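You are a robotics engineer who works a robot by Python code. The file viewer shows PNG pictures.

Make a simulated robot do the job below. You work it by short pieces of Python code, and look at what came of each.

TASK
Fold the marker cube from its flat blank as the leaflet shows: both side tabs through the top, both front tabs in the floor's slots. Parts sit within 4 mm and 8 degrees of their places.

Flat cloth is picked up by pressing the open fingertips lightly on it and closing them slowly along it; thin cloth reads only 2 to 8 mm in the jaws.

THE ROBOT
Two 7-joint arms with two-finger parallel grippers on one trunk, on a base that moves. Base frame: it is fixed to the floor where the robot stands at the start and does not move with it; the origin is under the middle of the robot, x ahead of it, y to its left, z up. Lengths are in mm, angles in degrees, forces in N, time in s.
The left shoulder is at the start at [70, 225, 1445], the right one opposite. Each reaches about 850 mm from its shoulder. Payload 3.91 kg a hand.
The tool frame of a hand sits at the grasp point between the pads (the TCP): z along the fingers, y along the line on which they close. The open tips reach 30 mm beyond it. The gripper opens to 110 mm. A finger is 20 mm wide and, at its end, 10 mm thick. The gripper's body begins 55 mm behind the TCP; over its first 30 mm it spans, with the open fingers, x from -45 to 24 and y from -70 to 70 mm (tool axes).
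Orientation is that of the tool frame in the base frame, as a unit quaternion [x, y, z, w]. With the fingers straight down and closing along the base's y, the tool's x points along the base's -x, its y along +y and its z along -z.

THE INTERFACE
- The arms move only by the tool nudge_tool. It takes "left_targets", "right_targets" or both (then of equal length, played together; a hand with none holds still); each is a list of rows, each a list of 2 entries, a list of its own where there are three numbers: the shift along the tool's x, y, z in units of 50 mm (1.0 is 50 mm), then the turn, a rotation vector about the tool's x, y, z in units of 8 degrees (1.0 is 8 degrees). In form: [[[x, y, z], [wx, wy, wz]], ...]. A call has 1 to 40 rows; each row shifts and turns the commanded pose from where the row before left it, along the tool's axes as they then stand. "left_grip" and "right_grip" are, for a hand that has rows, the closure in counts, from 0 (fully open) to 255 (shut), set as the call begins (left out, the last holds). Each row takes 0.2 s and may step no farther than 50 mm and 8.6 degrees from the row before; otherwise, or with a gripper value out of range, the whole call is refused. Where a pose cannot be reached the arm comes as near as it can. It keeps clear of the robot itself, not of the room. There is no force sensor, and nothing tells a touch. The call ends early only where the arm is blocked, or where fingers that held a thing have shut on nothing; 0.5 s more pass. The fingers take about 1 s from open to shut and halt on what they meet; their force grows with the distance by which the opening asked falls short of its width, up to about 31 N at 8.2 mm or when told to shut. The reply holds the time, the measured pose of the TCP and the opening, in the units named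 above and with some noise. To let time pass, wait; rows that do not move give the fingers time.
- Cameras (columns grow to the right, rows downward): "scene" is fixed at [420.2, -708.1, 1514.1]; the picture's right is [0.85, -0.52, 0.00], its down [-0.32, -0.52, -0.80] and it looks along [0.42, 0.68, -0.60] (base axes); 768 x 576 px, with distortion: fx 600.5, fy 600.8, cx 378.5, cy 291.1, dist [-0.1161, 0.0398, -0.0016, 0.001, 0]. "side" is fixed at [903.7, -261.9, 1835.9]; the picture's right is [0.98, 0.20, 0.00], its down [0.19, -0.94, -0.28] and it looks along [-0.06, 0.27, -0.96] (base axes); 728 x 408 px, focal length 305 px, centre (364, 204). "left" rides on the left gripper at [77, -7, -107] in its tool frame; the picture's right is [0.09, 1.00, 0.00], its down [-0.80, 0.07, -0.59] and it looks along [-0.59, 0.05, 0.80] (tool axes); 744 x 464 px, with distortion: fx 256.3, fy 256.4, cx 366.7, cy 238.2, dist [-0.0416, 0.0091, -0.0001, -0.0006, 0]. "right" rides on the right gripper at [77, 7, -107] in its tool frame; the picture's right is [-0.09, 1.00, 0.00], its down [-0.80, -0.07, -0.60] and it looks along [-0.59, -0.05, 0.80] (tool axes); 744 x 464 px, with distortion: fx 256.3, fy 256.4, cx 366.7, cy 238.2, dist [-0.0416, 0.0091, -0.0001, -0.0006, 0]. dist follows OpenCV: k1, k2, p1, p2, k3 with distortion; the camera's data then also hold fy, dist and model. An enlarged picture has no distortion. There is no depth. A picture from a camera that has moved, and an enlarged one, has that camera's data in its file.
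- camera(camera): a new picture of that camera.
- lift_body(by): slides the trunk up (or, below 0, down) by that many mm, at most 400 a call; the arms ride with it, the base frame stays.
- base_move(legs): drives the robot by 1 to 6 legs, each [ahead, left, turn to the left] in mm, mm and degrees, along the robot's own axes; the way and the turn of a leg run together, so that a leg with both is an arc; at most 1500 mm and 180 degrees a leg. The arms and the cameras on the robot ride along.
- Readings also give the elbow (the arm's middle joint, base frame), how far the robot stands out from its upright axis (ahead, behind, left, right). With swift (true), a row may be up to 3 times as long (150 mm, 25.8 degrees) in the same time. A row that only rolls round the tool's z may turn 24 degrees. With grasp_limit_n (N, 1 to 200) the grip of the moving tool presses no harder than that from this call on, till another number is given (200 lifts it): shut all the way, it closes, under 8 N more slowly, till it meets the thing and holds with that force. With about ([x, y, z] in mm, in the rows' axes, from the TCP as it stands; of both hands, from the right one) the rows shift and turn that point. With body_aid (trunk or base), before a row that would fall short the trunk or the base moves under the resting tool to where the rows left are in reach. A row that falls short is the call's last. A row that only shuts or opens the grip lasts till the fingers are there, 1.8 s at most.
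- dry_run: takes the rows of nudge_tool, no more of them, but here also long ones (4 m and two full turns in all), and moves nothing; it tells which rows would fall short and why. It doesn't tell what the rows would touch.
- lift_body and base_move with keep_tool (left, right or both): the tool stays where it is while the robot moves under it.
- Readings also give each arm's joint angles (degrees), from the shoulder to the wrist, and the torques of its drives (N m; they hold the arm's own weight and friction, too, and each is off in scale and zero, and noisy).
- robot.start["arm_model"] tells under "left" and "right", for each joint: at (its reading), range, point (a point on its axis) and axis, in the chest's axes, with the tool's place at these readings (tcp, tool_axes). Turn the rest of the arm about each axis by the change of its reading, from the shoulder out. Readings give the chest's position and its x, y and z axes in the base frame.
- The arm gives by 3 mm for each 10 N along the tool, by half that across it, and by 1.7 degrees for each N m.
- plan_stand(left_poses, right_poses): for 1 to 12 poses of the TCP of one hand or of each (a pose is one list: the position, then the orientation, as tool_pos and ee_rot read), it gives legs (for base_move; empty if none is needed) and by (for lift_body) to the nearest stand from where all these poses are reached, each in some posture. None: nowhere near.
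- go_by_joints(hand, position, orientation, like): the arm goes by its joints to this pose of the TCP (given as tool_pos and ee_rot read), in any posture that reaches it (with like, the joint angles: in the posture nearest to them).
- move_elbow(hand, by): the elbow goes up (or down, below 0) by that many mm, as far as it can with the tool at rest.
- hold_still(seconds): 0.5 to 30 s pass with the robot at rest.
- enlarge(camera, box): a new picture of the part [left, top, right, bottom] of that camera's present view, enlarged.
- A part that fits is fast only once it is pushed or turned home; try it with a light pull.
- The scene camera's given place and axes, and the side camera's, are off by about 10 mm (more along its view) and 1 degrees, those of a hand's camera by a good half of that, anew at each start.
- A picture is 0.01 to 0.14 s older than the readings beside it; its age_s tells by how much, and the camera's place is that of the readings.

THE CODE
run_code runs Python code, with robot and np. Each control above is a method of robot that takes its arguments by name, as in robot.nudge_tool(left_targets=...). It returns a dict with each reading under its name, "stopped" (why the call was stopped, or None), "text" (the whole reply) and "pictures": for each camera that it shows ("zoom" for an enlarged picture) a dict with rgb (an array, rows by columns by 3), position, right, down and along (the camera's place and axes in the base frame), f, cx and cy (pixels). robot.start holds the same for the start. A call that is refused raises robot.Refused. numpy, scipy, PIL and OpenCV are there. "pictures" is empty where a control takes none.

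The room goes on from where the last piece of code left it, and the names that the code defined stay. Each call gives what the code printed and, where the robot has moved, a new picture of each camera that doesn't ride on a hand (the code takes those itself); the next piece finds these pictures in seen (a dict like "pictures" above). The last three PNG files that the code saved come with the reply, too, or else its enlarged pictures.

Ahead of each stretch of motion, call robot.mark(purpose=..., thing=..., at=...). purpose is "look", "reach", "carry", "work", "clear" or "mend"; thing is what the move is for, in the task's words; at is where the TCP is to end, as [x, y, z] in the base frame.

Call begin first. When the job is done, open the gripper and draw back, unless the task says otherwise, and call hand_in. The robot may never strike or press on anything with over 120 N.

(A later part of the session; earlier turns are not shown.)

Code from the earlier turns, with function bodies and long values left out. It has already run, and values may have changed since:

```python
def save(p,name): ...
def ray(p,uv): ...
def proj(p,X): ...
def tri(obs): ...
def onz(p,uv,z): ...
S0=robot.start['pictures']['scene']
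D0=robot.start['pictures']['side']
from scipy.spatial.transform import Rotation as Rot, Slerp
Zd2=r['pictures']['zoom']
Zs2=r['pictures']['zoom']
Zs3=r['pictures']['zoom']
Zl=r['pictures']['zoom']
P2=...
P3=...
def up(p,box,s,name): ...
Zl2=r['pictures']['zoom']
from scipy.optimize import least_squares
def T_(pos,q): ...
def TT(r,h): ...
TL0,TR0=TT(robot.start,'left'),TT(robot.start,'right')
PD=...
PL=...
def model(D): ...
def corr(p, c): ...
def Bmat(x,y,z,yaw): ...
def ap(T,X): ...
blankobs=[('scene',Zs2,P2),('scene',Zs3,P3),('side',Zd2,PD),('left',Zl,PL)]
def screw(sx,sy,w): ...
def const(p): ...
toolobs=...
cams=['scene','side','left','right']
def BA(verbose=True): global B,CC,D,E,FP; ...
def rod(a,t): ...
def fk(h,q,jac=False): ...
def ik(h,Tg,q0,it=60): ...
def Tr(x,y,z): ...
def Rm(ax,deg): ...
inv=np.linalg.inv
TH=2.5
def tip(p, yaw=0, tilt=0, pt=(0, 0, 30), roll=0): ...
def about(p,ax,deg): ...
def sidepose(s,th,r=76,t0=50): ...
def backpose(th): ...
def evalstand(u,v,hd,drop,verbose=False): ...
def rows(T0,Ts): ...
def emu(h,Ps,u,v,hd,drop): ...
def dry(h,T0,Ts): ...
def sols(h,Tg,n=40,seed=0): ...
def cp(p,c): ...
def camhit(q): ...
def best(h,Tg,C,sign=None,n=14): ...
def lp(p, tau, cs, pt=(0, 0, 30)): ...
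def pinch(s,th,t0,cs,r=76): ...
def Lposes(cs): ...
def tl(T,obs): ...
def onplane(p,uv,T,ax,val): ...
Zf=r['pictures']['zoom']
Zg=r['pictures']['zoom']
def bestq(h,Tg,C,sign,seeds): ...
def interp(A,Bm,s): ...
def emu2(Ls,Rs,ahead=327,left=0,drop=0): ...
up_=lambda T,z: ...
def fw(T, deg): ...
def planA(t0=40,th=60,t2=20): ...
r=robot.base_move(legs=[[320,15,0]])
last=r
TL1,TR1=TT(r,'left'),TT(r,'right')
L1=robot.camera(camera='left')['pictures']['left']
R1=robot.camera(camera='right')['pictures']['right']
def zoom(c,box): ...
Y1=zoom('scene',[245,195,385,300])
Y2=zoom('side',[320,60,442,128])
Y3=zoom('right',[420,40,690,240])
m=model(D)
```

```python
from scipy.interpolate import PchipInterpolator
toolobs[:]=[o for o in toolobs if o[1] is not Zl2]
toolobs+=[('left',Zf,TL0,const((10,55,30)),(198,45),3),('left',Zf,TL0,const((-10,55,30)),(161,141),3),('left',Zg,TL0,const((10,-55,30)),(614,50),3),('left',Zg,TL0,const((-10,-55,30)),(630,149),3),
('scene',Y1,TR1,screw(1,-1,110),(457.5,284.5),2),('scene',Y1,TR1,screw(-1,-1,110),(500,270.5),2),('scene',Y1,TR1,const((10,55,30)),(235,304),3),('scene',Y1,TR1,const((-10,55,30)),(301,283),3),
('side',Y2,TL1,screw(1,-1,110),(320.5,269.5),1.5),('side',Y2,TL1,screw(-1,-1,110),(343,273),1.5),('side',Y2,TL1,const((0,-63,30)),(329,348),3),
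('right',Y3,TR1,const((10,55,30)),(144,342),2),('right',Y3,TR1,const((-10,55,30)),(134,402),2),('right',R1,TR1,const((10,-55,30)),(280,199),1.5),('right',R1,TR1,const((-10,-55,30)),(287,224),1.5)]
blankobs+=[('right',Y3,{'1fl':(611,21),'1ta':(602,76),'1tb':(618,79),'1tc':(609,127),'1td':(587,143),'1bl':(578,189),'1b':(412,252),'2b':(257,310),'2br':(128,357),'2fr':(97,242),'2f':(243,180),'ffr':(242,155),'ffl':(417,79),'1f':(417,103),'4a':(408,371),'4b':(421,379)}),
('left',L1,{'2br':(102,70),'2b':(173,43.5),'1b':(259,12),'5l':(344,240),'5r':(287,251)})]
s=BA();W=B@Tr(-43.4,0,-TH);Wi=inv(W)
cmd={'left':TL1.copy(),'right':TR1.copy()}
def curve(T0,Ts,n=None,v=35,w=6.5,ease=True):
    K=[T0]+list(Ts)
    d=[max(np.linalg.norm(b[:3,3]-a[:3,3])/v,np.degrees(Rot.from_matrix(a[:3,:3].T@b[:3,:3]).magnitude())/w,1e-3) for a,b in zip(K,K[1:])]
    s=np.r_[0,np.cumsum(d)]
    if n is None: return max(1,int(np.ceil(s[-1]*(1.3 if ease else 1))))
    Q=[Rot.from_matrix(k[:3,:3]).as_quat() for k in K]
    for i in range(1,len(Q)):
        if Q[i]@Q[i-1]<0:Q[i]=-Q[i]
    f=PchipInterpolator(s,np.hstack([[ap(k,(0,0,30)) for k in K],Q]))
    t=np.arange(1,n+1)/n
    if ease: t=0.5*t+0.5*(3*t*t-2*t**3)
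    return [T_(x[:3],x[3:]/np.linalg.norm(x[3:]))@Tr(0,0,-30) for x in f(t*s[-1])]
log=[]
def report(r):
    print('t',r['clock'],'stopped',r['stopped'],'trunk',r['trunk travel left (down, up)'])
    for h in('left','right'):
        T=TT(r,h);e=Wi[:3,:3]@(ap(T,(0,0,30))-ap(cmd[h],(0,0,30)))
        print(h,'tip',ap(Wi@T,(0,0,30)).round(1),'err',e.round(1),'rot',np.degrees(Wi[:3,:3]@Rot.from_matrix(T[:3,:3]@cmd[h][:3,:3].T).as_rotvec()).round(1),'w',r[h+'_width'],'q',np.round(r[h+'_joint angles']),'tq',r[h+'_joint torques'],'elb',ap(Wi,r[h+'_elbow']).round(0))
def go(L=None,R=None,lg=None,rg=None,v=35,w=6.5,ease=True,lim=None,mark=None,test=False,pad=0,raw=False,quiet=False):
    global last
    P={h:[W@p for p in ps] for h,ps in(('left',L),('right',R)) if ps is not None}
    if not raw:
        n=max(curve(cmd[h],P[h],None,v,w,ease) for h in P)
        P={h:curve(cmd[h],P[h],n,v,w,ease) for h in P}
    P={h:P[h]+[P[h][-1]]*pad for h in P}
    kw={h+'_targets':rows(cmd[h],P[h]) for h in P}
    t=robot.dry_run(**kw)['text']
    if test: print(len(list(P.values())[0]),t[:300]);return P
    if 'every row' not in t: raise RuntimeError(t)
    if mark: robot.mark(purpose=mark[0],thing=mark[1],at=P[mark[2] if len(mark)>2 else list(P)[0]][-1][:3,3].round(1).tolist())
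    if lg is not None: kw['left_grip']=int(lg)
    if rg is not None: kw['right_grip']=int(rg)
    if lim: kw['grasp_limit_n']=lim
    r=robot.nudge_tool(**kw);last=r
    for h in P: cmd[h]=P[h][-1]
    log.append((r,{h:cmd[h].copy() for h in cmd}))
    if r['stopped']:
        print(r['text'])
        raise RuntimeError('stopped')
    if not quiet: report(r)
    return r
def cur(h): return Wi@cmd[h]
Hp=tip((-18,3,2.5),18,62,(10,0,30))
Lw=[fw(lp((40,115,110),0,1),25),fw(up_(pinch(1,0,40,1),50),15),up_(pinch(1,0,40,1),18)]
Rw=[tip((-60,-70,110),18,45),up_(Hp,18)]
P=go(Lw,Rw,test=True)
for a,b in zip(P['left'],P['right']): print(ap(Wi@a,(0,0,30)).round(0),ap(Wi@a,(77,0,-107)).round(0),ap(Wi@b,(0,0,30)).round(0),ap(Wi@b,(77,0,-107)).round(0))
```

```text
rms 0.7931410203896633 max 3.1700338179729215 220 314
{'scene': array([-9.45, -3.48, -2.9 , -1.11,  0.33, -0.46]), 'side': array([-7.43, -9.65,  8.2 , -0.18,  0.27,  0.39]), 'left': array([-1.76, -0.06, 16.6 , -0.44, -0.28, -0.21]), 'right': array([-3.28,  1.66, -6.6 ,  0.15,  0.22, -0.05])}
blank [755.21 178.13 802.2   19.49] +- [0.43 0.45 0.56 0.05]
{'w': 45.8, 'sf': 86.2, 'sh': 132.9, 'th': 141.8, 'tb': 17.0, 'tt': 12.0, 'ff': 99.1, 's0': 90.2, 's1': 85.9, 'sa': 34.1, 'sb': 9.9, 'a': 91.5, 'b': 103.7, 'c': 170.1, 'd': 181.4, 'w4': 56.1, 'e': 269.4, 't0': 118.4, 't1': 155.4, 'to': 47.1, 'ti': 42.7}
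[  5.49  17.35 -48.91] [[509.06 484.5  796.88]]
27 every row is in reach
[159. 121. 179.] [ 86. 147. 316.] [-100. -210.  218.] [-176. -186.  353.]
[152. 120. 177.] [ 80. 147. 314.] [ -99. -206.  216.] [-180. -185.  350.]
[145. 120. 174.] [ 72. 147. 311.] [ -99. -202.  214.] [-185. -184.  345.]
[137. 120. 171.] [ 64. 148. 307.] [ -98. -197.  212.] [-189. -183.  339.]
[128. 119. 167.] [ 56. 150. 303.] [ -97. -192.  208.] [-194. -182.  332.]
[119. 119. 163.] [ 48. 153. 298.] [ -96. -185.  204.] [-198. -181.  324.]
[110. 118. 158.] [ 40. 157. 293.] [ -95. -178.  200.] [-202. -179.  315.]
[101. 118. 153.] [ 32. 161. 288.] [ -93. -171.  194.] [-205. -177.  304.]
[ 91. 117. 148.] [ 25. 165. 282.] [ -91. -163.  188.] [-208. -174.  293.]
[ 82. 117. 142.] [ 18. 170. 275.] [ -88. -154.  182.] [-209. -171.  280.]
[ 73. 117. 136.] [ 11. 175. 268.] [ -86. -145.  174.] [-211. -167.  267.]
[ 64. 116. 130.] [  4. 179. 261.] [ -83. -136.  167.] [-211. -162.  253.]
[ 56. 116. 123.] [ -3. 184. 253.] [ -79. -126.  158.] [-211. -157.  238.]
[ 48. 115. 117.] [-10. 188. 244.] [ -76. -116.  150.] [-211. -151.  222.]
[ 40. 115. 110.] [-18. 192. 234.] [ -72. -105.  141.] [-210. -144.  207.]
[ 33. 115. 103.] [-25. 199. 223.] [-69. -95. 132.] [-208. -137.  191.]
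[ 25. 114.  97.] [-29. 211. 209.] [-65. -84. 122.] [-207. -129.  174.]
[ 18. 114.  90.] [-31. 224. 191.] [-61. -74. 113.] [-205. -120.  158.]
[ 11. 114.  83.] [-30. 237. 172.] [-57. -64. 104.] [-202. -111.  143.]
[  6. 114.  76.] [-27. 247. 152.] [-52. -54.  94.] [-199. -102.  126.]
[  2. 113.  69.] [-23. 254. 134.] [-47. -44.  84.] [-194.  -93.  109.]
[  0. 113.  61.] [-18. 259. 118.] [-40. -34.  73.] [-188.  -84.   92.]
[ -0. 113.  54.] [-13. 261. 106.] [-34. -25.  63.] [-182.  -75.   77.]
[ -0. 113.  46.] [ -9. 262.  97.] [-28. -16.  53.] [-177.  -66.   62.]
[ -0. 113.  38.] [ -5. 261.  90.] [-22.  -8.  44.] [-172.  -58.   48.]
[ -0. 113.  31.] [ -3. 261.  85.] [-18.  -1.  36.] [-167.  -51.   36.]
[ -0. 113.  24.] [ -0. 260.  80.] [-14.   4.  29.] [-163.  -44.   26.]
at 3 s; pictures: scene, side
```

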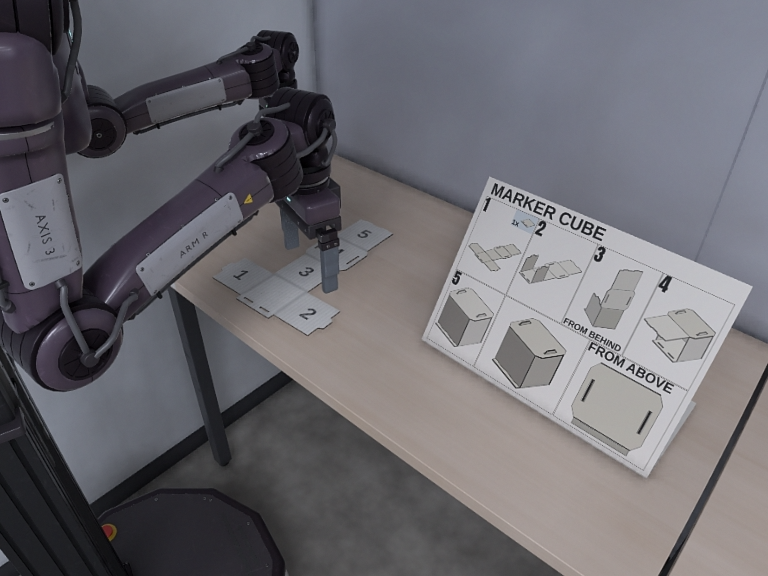

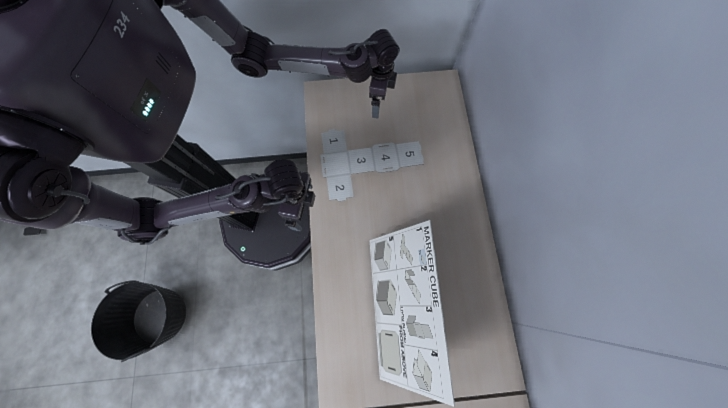

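```python
r=go(Lw,Rw,lg=0,rg=255,mark=('reach','side 1 and the floor of the blank'))
TL2,TR2=TT(r,'left'),TT(r,'right')
def look(c,p=(0,0,40),half=70,name=None):
    ref={'scene':S0,'side':D0}.get(c) or robot.camera(camera=c)['pictures'][c]
    u,v=proj(cp(ref,c),ap(W,p))[0];H_,W_=ref['rgb'].shape[:2];a=H_/W_
    u=np.clip(u,half,W_-half);v=np.clip(v,half*a,H_-half*a)
    z=zoom(c,[u-half,v-half*a,u+half,v+half*a])
    if name: save(z,name)
    return z
X1=look('scene',(0,60,20),64,'a.png');X2=look('side',(0,40,20),62,'b.png');X3=robot.camera(camera='left')['pictures']['left'];save(X3,'c.png')
```

```text
t 9.8 stopped None trunk [-940.0, 0.0]
left tip [ -2.1 112.1  26.3] err [-2.1 -1.3  1.9] rot [-0.  -0.  -0.2] w 110.2 q [ -9.  17.  20.  67. -75. -27. -29.] tq [4.99, 7.1, 1.32, 5.44, -0.74, 0.24, -0.29] elb [-270.  279.  360.]
right tip [-15.7   4.9  32.9] err [-2.2  0.5  3.6] rot [ 0.  -0.  -0.2] w 0.0 q [  2.   4. -73.  59.  29.  -1.  21.] tq [4.59, -5.6, 0.16, 7.73, 0.7, 0.68, -0.08] elb [-407. -250.  345.]
at 10 s; pictures: scene, side, a.png, b.png, c.png
```

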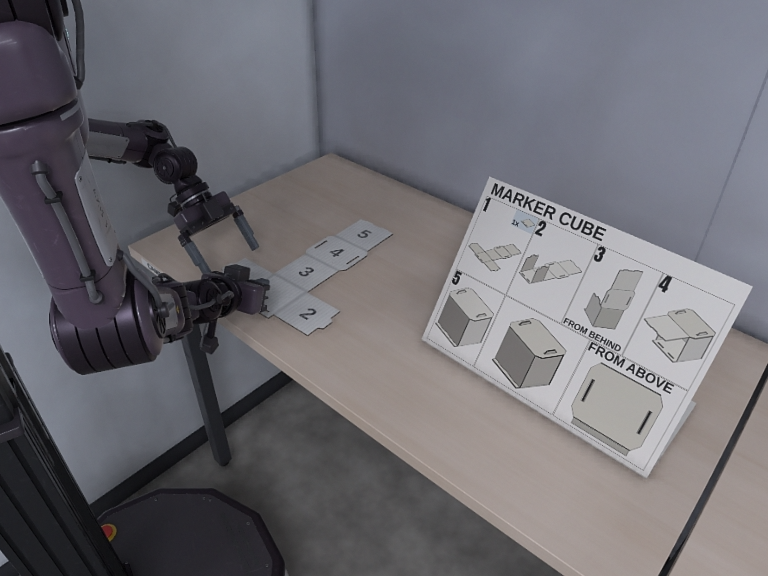

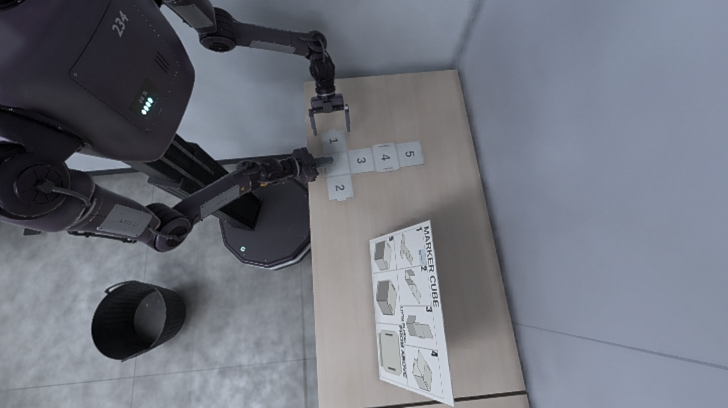

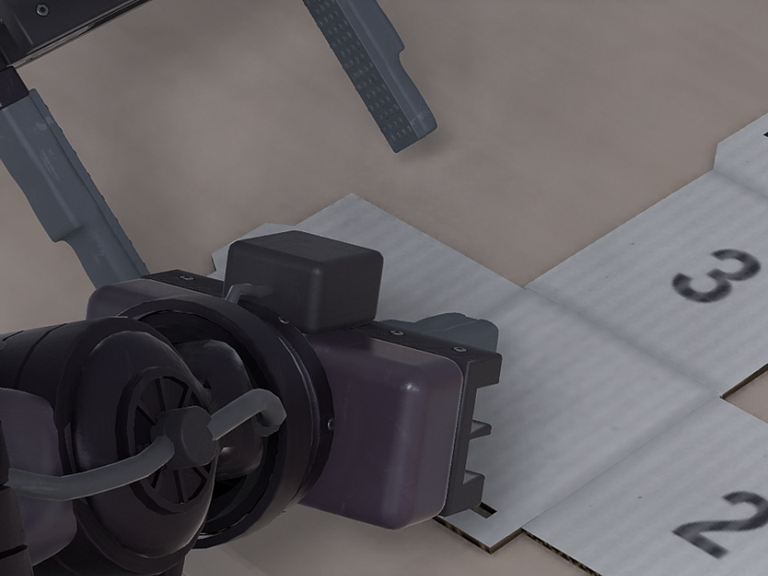

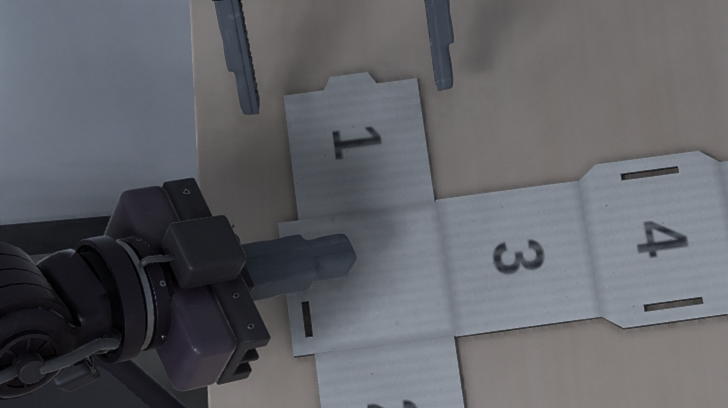

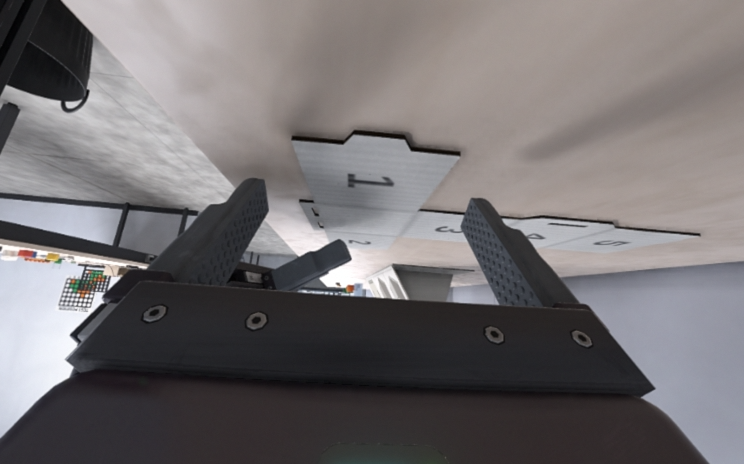

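```python
def camT(p):
    T=np.eye(4);R=np.stack([p['right'],p['down'],p['along']],1);U,_,V=np.linalg.svd(R);T[:3,:3]=U@V;T[:3,3]=p['position'];return T
CT={'left':inv(TL1)@camT(L1),'right':inv(TR1)@camT(R1)}
print(CT['left'][:3,3],(inv(TL0)@camT(Zl))[:3,3],CT['right'][:3,3])
def now(h):
    p=robot.camera(camera=h)['pictures'][h];return camT(p)@inv(CT[h])
for h in CT: print(h,ap(Wi@now(h),(0,0,30)))
print(last['chest position'],last['chest axes'])
X4=zoom('left',[270,110,490,250]);save(X4,'a.png')
m=model(D)
print({k:proj(cp(X4,'left'),ap(B,(*m[k],0)))[0].round(1) for k in['1fl','1bl','1tb','1tc','1b','ffl']})
print('pad',proj(cp(X1,'scene'),ap(TL2,[(-10,55,30),(10,55,30)])))
X5=robot.camera(camera='right')['pictures']['right'];save(X5,'b.png')
```

```text
[  78.55   -8.12 -107.21] [  79.1    -5.41 -107.39] [  77.3     7.73 -106.98]
left [ -1.19 112.31  26.25]
right [-14.73   5.77  33.52]
[327.7, 17.7, 1445.7] [[1.0, 0.0033, -0.0018], [-0.0033, 1.0, -0.0014], [0.0018, 0.0014, 1.0]]
{'1fl': array([88.6, 89.6]), '1bl': array([653.2, 140.5]), '1tb': array([298. ,  70.6]), '1tc': array([467.2,  86.2]), '1b': array([502.1, 329.3]), 'ffl': array([111.8, 298.6])}
pad [[417.97 139.05]
 [392.67 153.67]]
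at 10 s; pictures: a.png, b.png
```

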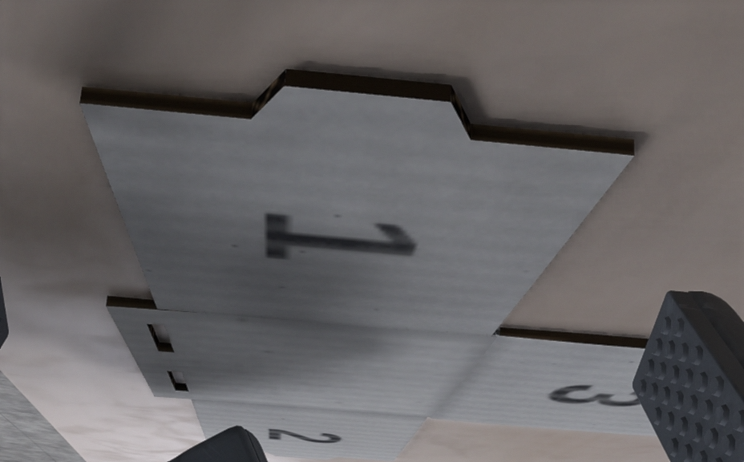

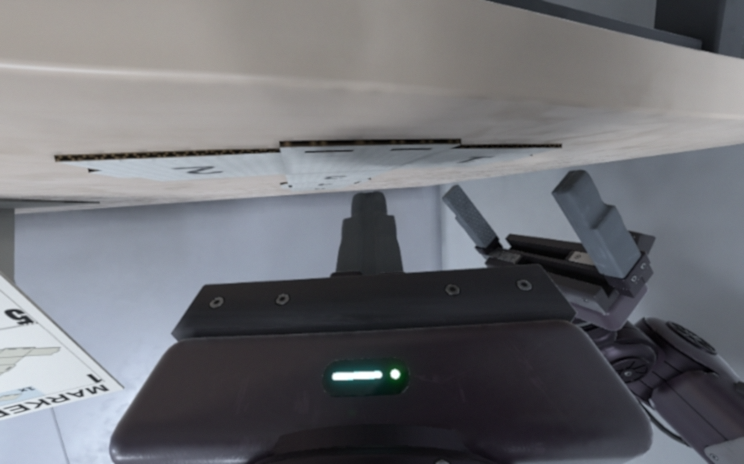

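```python
R0={'position':np.array([286.6,-80.1,1158.]),'right':np.array([8.740e-02,9.962e-01,-4.000e-04]),'down':np.array([0.8014,-0.0701,0.594]),'along':np.array([0.5917,-0.0521,-0.8045])}
def d6(T): return np.r_[T[:3,3],np.degrees(Rot.from_matrix(T[:3,:3]).as_rotvec())].round(2)
print(d6(inv(camT(Zl))@camT(R0)),d6(inv(camT(L1))@camT(R1)))
print(d6(inv(TL0)@TR0),d6(inv(TL1)@TR1))
for T,p in[(TL0,Zl),(TL1,L1),(TL2,X4),(TR0,R0),(TR1,R1),(TR2,X5)]: print(d6(inv(T)@camT(p)))
X6=zoom('right',[250,120,480,230]);save(X6,'a.png')
```

```text
[-375.66 -116.48 -135.73   -0.03   -5.97    8.15] [-372.25 -116.25 -132.03   -0.09   -6.15    8.19]
[ 140.6  -402.68  -38.59   -0.11    0.11   -0.  ] [ 139.38 -402.19  -36.11   -0.      0.      0.11]
[  79.1    -5.41 -107.39  -29.45  -26.87   81.83]
[  78.55   -8.12 -107.21  -29.6   -26.81   81.84]
[  78.72   -7.28 -107.36  -29.58  -26.78   81.82]
[  79.02    7.8  -108.34  -27.66  -30.21   91.44]
[  77.3     7.73 -106.98  -27.75  -30.11   91.49]
[  76.24    8.33 -106.2   -27.73  -30.15   91.48]
at 10 s; pictures: a.png
```

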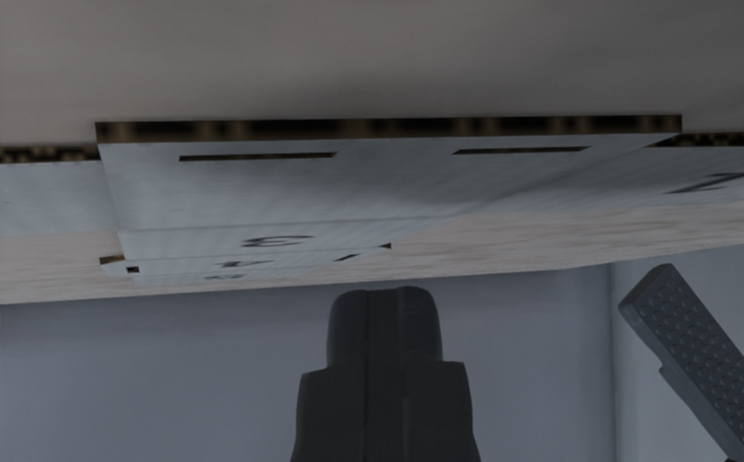

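```python
TH=3.0
DX=dict(w=45,sf=86.2,sh=133.1,th=142.1,tb=17,tt=12,ff=99.1,s0=90.3,s1=85.9,sa=34.2,sb=9.9,a=91.9,b=103.9,c=169.9,d=181.9,w4=56,e=270,t0=118.4,t1=155.4,to=47.2,ti=42.8)
MW={k:np.array([v[0]+43.1,v[1],TH]) for k,v in model(DX).items()}
for k in('5l','5r','4a','4d','4f','4i'): MW[k][1]=np.sign(MW[k][1])*46.4
for k in('1b','2b'): del MW[k]
stations={('left',0):(TL0,Zl),('left',1):(TL1,L1),('left',2):(TL2,X4),('right',0):(TR0,R0),('right',1):(TR1,R1),('right',2):(TR2,X5)}
for h in CT:
    Ts=[inv(T)@camT(p) for (hh,i),(T,p) in stations.items() if hh==h]
    CT[h]=T_(np.mean([T[:3,3] for T in Ts],0),Rot.from_matrix([T[:3,:3] for T in Ts]).mean().as_quat())
CT['left'][:3,3]=[77.4,-7,-107.2];CT['right'][:3,3]=[77.4,7,-107.2]
def st_of(T): return [k for k,v in stations.items() if v[0] is T][0]
def dT(x): return T_(x[:3],Rot.from_rotvec(np.radians(x[3:6])).as_quat())
def at(p,T):
    q=dict(p);q['position']=T[:3,3];q['right'],q['down'],q['along']=T[:3,:3].T;return q
bo=[('scene',None,Zs2,P2),('scene',None,Zs3,P3),('side',None,Zd2,PD),('left',('left',0),Zl,PL),('right',('right',1),Y3,blankobs[4][2]),('left',('left',1),L1,blankobs[5][2]),
('left',('left',2),X4,{'1fl':(79,102),'1ta':(252,119),'1tb':(284,86),'1tc':(451,101.5),'1td':(470,139),'1bl':(634,155.5),'ffl':(106,306)}),
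('right',('right',2),X6,{'ffr':(97,144),'ffl':(682,133),'s2d':(178,156),'s2a':(336,152),'s1d':(459,150),'s1a':(591,146)})]
to=[(c,p,st_of(T),fn,uv,s) for c,p,T,fn,uv,s in toolobs]
to+=[('scene',X1,('left',2),const((10,55,30)),(396,154),2),('left',X4,('left',2),const((10,55,30)),(668,291),2),('left',X4,('left',2),const((-10,55,30)),(632,387),2)]
def BA2():
    global CC,W,Wi,ST,HE,E
    ks=list(stations)
    def un(x):
        C={c:x[6*i:6*i+6] for i,c in enumerate(cams)}
        return C,Bmat(*x[24:28]),x[28:31],{k:stations[k][0]@dT(x[31+6*i:37+6*i]) for i,k in enumerate(ks)}
    def f(x):
        C,Wm,E,S=un(x);res=[]
        def cam(c,st,p): return corr(p,C[c]) if c in('scene','side') else at(p,S[st]@CT[c]@dT(C[c]))
        for c,st,p,P in bo:
            kk=[k for k in P if k in MW];res+=list((proj(cam(c,st,p),ap(Wm,[MW[k] for k in kk]))-np.array([P[k] for k in kk])).ravel())
        for c,p,st,fn,uv,s in to: res+=list((proj(cam(c,st,p),ap(S[st],fn(E)))[0]-uv)/(s*.6))
        for c in cams: res+=list(C[c]/((1 if c in('scene','side') else .55)*np.array([8,8,20,.7,.7,.7])))
        for k in ks:
            for M in(stations[k][0],camT(stations[k][1])@inv(CT[k[0]])):
                d=inv(M)@S[k];res+=list(d[:3,3]/.8)+list(np.degrees(Rot.from_matrix(d[:3,:3]).as_rotvec())/.08)
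        return np.array(res)
    s=least_squares(f,np.r_[np.concatenate([CC[c] for c in cams]),W[:3,3],19.5,E,np.zeros(6*len(ks))])
    CC,W,E,ST=un(s.x);Wi=inv(W);HE={h:CT[h]@dT(CC[h]) for h in CT}
    sd=np.sqrt(np.diag(np.linalg.inv(s.jac.T@s.jac)))
    print('rms',np.sqrt(np.mean(s.fun**2)),np.abs(s.fun).max(),CC,'W',s.x[24:28],sd[24:28],E)
BA2()
for h in CT: print(h,ap(Wi@ST[(h,2)],(10,0,30)),ap(cur(h),(10,0,30)),d6(inv(cmd[h])@ST[(h,2)]))
```

```text
rms 0.7220379168697856 2.789860151695949 {'scene': array([-8.43, -4.75, -5.07, -1.14,  0.27, -0.5 ]), 'side': array([-7.17, -5.38,  7.53,  0.06,  0.24,  0.36]), 'left': array([-0.66, -1.42, 14.68, -0.49, -0.22, -0.51]), 'right': array([-2.94,  1.44, -7.32,  0.1 ,  0.26, -0.13])} W [714.   164.   799.91  19.54] [0.3  0.34 0.33 0.06] [  5.51  17.37 -49.26]
left [ -1.42 120.94  19.28] [  0.28 120.57  17.79] [-0.68 -1.66 -1.37  0.13  0.    0.19]
right [-20.35   3.45  23.24] [-17.83   2.59  20.29] [-1.59  1.64 -3.27  0.13 -0.02  0.12]
at 10 s; pictures: none, as the robot has not moved
```

```python
for h in CT: cmd[h]=ST[(h,2)].copy()
def pinch(s,th,t0,cs,r=77,z=0): return about((0,45*s,1.5),'x',s*th)@lp((0,s*(45+r),z),t0*s,cs,pt=(10*s*cs,0,30))
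def G(w): return int(round(255*(1-w/110)))
Hp=tip((-18,3,3-2.5),18,62,(10,0,30))
r=go([pinch(1,0,40,1)],[Hp],lg=G(98),v=5,mark=('reach','side 1 and the floor of the blank'))
X7=zoom('left',[250,150,500,290]);save(X7,'a.png')
X8=look('scene',(20,60,10),64,'b.png')
X9=zoom('right',[250,130,640,250]);save(X9,'c.png')
```

```text
t 11.5 stopped None trunk [-940.0, 0.0]
left tip [ -0.1 114.4   6.5] err [-0.1  0.1  0.1] rot [-0.   0.  -0.2] w 98.2 q [ -7.  18.  18.  61. -72. -26. -33.] tq [4.08, 7.02, 1.57, 5.47, -0.87, 0.39, -0.25] elb [-258.  277.  363.]
right tip [-10.3   7.2  11. ] err [3.2 2.7 1.7] rot [ 0.3 -0.5  0.5] w 0.0 q [  3.  -0. -72.  50.  28.   5.  23.] tq [3.2, -4.23, 0.43, 4.18, 0.07, -0.3, -0.01] elb [-397. -234.  346.]
at 11 s; pictures: scene, side, a.png, b.png, c.png
```

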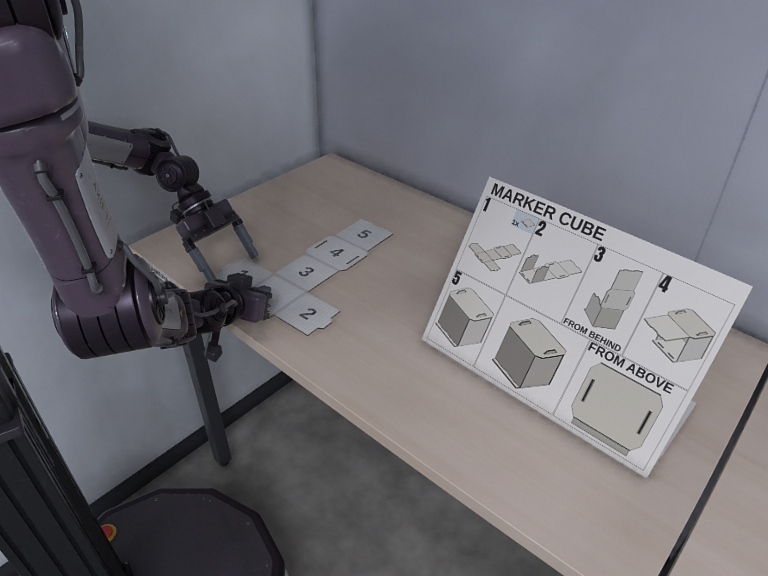

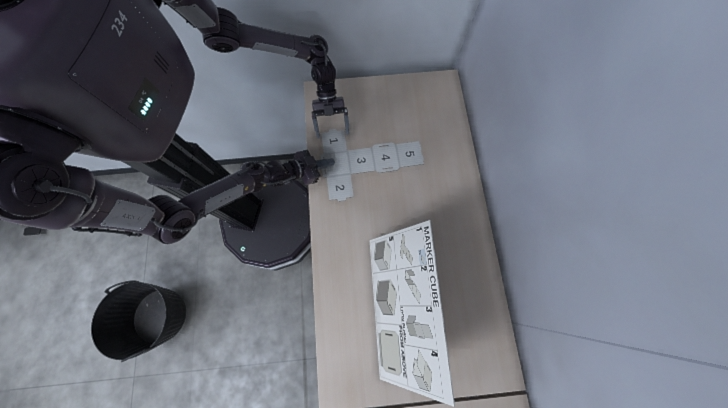

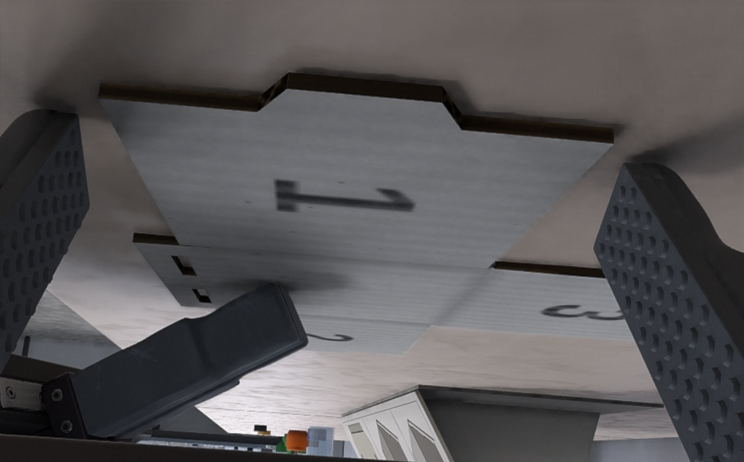

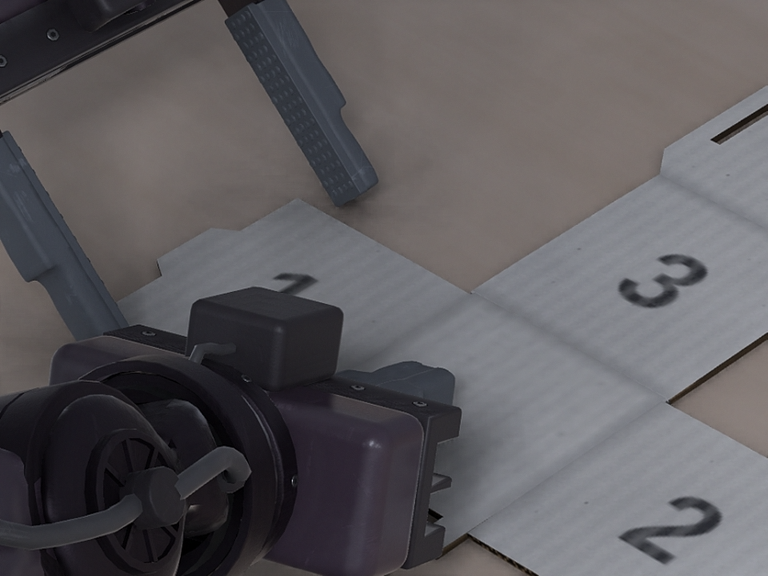

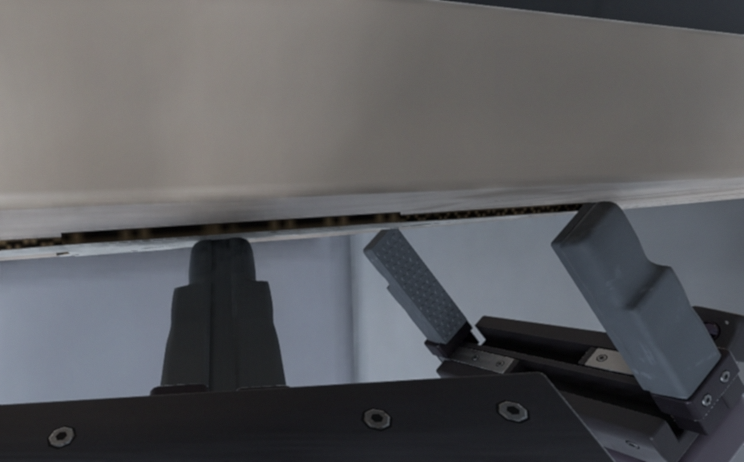

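```python
def pnp(h,p,P,Mo=None):
    Mo=Mo or MW
    ks=list(P);T0=cur(h)
    f=lambda x:np.r_[(proj(at(p,T0@dT(x)@HE[h]),[Mo[k] for k in ks])-np.array([P[k] for k in ks])).ravel(),x[:3]/3,x[3:]/.3]
    s=least_squares(f,np.zeros(6));print('pnp rms',np.sqrt(np.mean(s.fun**2)).round(2),s.x);return T0@dT(s.x)
T=pnp('left',X7,{'1fl':(98,98),'1ta':(257,112),'1tb':(287,90),'1tc':(443,102),'1td':(461,130),'1bl':(614,143),'ffl':(132,242)})
pc=ap(T,[(10,-49,30),(10,49,30),(-10,49,30)]);print(pc,proj(at(X7,T@HE['left']),pc))
for uv,y in[((78,113),-49),((625,162),49)]: print(ap(T,onplane(at(X7,T@HE['left']),uv,T,2,30)))
print(onplane(cp(X8,'scene'),(337,207),W,0,pc[1][0]))
```

```text
pnp rms 0.47 [-0.32  0.25 -1.12 -0.02 -0.06  0.19]
[[-48.7  122.56   0.96]
 [ 49.3  122.33   1.2 ]
 [ 49.23 107.02  14.07]] [[ 82.34 112.51]
 [622.66 160.77]
 [591.21 250.31]]
[-49.48 122.43   1.07]
[ 49.8  122.17   1.33]
[ 49.3  119.92   1.83]
at 11 s; pictures: none, as the robot has not moved
```

```python
cmd['left']=W@T
r=go([pinch(1,0,40,1,z=-0.2)],lg=255,lim=15,pad=4,mark=('reach','side 1'))
X7=zoom('left',[250,150,500,290]);save(X7,'a.png')
_=go([pinch(1,t,40,1) for t in np.linspace(0,62,15)[1:]],w=4,test=True)
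_=go([pinch(1,t,40,1) for t in np.linspace(0,72,15)[1:]],w=4,test=True)
_=go([pinch(1,t,40,1) for t in np.linspace(0,85,15)[1:]],w=4,test=True)
```

```text
t 12.6 stopped None trunk [-940.0, 0.0]
left tip [ -0.9 114.2   6.6] err [-0.9 -0.1  0.4] rot [-0.  -0.   0.1] w 85.2 q [ -7.  18.  18.  61. -72. -26. -33.] tq [4.01, 6.76, 0.7, 4.26, -0.49, -0.08, -0.31] elb [-258.  276.  362.]
right tip [-10.3   7.2  10.9] err [3.2 2.7 1.6] rot [ 0.3 -0.5  0.5] w 0.0 q [  3.  -0. -72.  50.  28.   5.  23.] tq [3.18, -4.03, 0.13, 4.31, 0.06, -0.31, -0.01] elb [-393. -234.  347.]
21 every row is in reach
24 every row is in reach
28 every row is in reach
at 13 s; pictures: scene, side, a.png
```

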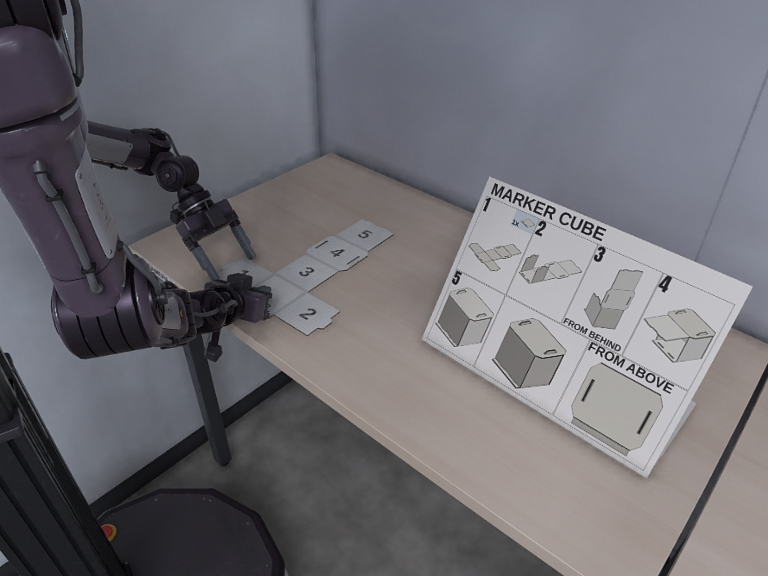

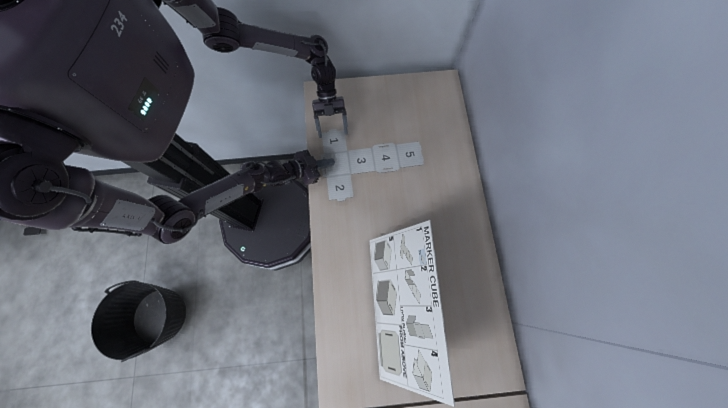

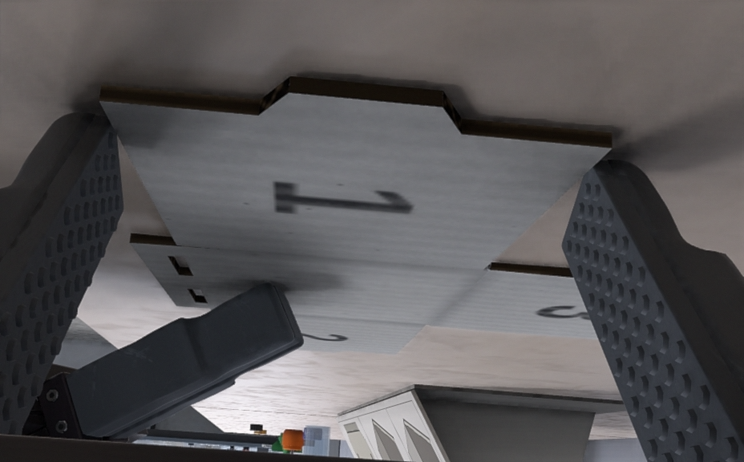

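```python
for th in(95,105,115): _=go([pinch(1,t,40,1) for t in np.linspace(0,th,20)[1:]],w=4,test=True)
r=go([pinch(1,t,40,1,z=0.4) for t in np.linspace(0,45,10)[1:]],w=4,mark=('work','side 1'))
X7=zoom('left',[220,120,530,310]);save(X7,'a.png')
X8=look('scene',(0,40,30),64,'b.png')
X9=zoom('right',[250,120,640,290]);save(X9,'c.png')
```

```text
31 left hand would fall short: row 27, 28, 29, 30, 31 (row 27: joint 3, 5 at its end (1 is at the shoulder); short by 3.0 mm and 2.0 degrees; another posture of the arm reaches the last pose; with body_aid the robot looks for a place from which the rows are in reach)
35 left hand would fall short: row 28, 29, 30, 31, 32, 33, 34 (row 28: joint 3, 5 at its end (1 is at the shoulder); short by 5.0 mm and 3.0 degrees; no clear posture reaches the last pose from here; it does with the base 71.0 mm ahead and -71.0 to the left; it does with the tool turned by [-17.0, -16.
38 left hand would fall short: row 27, 28, 29, 30, 31, 32, 33, 34, 35, 36, 37, 38 (row 27: joint 3, 5 at its end (1 is at the shoulder); short by 3.0 mm and 2.0 degrees; no clear posture reaches the last pose from here; it does with the base 0.0 mm ahead and -450.0 to the left and the trunk moved by -1
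t 16.0 stopped None trunk [-940.0, 0.0]
left tip [-0.9 90.2 54.2] err [-0.9 -0.1 -0.1] rot [ 0.3 -0.1  0.4] w 85.1 q [ -8.  14.  -6.  91. -54. -79. -10.] tq [5.42, 2.73, 0.73, 7.35, -0.47, -0.2, -0.3] elb [-273.  256.  355.]
right tip [-9.9  6.6 11. ] err [3.7 2.2 1.6] rot [ 0.3 -0.7  0.2] w 0.0 q [  3.  -0. -72.  50.  28.   5.  23.] tq [2.62, -3.66, -0.01, 4.41, -0.04, -0.47, -0.02] elb [-397. -235.  345.]
at 16 s; pictures: scene, side, a.png, b.png, c.png
```

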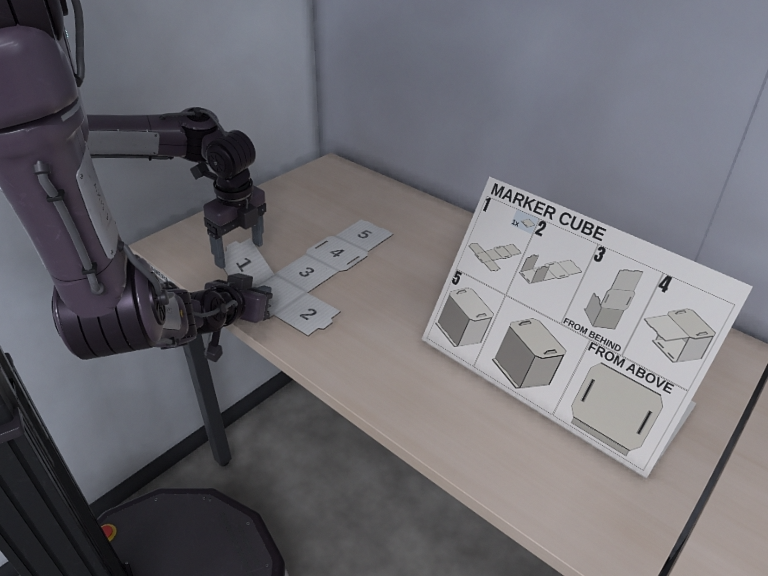

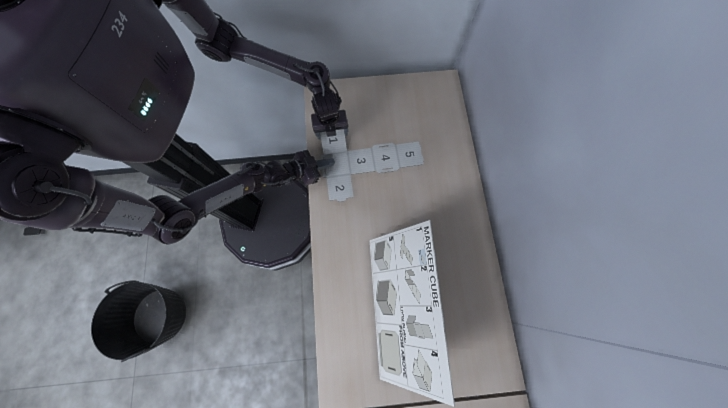

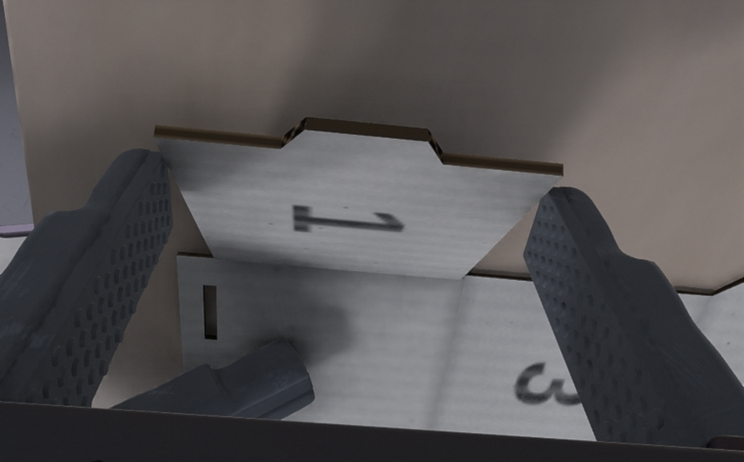

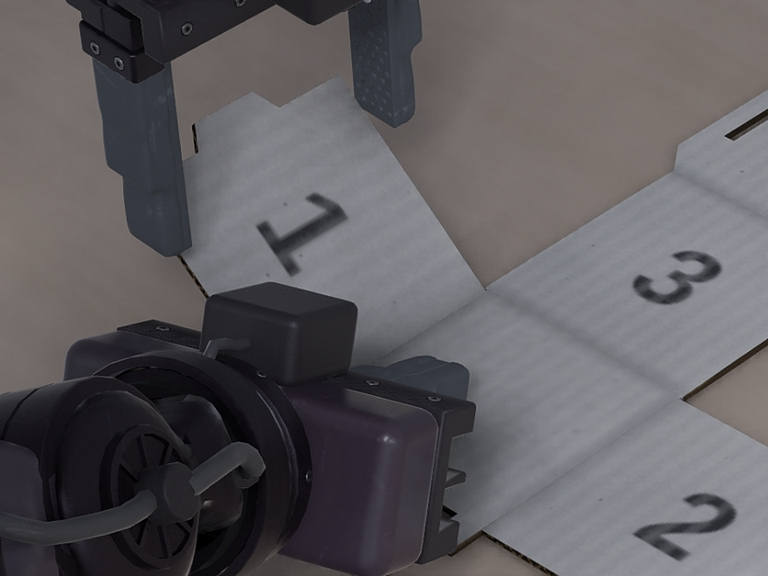

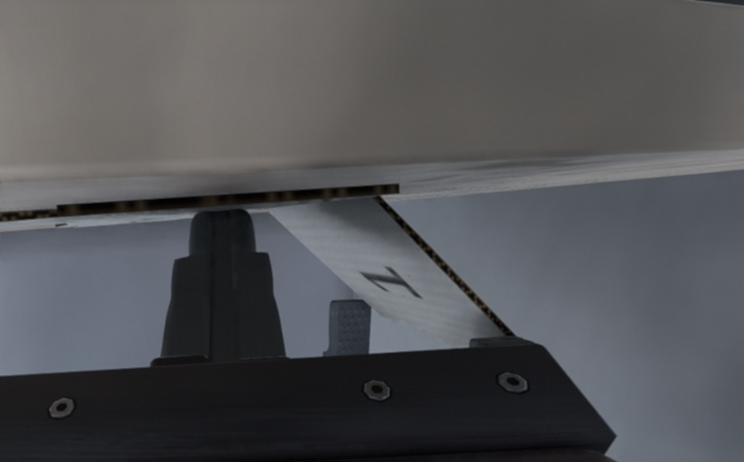

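```python
def arcpt(s,th,r,off=0): # point at radius r on a side's mid-plane, off toward its outer face
    return ap(about((0,45*s,1.5),'x',s*th),(0,s*(45+r),1.5-off))
r=go([lp(arcpt(1,t,77,1.3),-5+(t-45)*0.1,1,(10,0,30)) for t in np.linspace(45,62,5)[1:]],v=6,mark=('work','side 1'))
Xa=look('scene',(0,40,40),64,'a.png')
r=go([cur('left')],lg=G(100),raw=True,mark=('clear','side 1'))
Xb=look('scene',(0,40,40),64,'b.png')
Xc=zoom('left',[220,70,530,260]);save(Xc,'c.png')
```

```text
t 17.3 stopped None trunk [-940.0, 0.0]
left tip [-0.1 71.6 66.7] err [-0.1 -0.7 -1.6] rot [ 0.5 -0.   0.5] w 85.1 q [ -8.  10.  -3.  92. -56. -82. -10.] tq [7.57, 2.21, 0.41, 7.21, -0.03, 0.29, -0.25] elb [-279.  238.  349.]
right tip [-10.2   6.5  11. ] err [3.3 2.1 1.6] rot [ 0.3 -0.7  0.2] w 0.0 q [  3.  -0. -72.  50.  28.   5.  23.] tq [3.47, -4.54, 0.15, 3.9, -0.07, -0.38, 0.01] elb [-397. -235.  345.]
t 18.3 stopped None trunk [-940.0, 0.0]
left tip [-0.9 70.5 68. ] err [-0.9 -1.9 -0.3] rot [0.3 0.  0.3] w 99.6 q [ -8.  10.  -3.  93. -57. -82. -10.] tq [5.48, 2.8, 0.82, 7.35, -0.27, -0.24, -0.26] elb [-276.  231.  352.]
right tip [-11.1   7.   12.9] err [2.5 2.6 3.6] rot [ 0.3 -0.6  0.4] w 0.0 q [  3.  -0. -72.  50.  28.   5.  23.] tq [2.57, -3.81, 0.19, 3.96, 0.04, -0.33, -0.03] elb [-397. -235.  345.]
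at 18 s; pictures: scene, side, a.png, b.png, c.png
```

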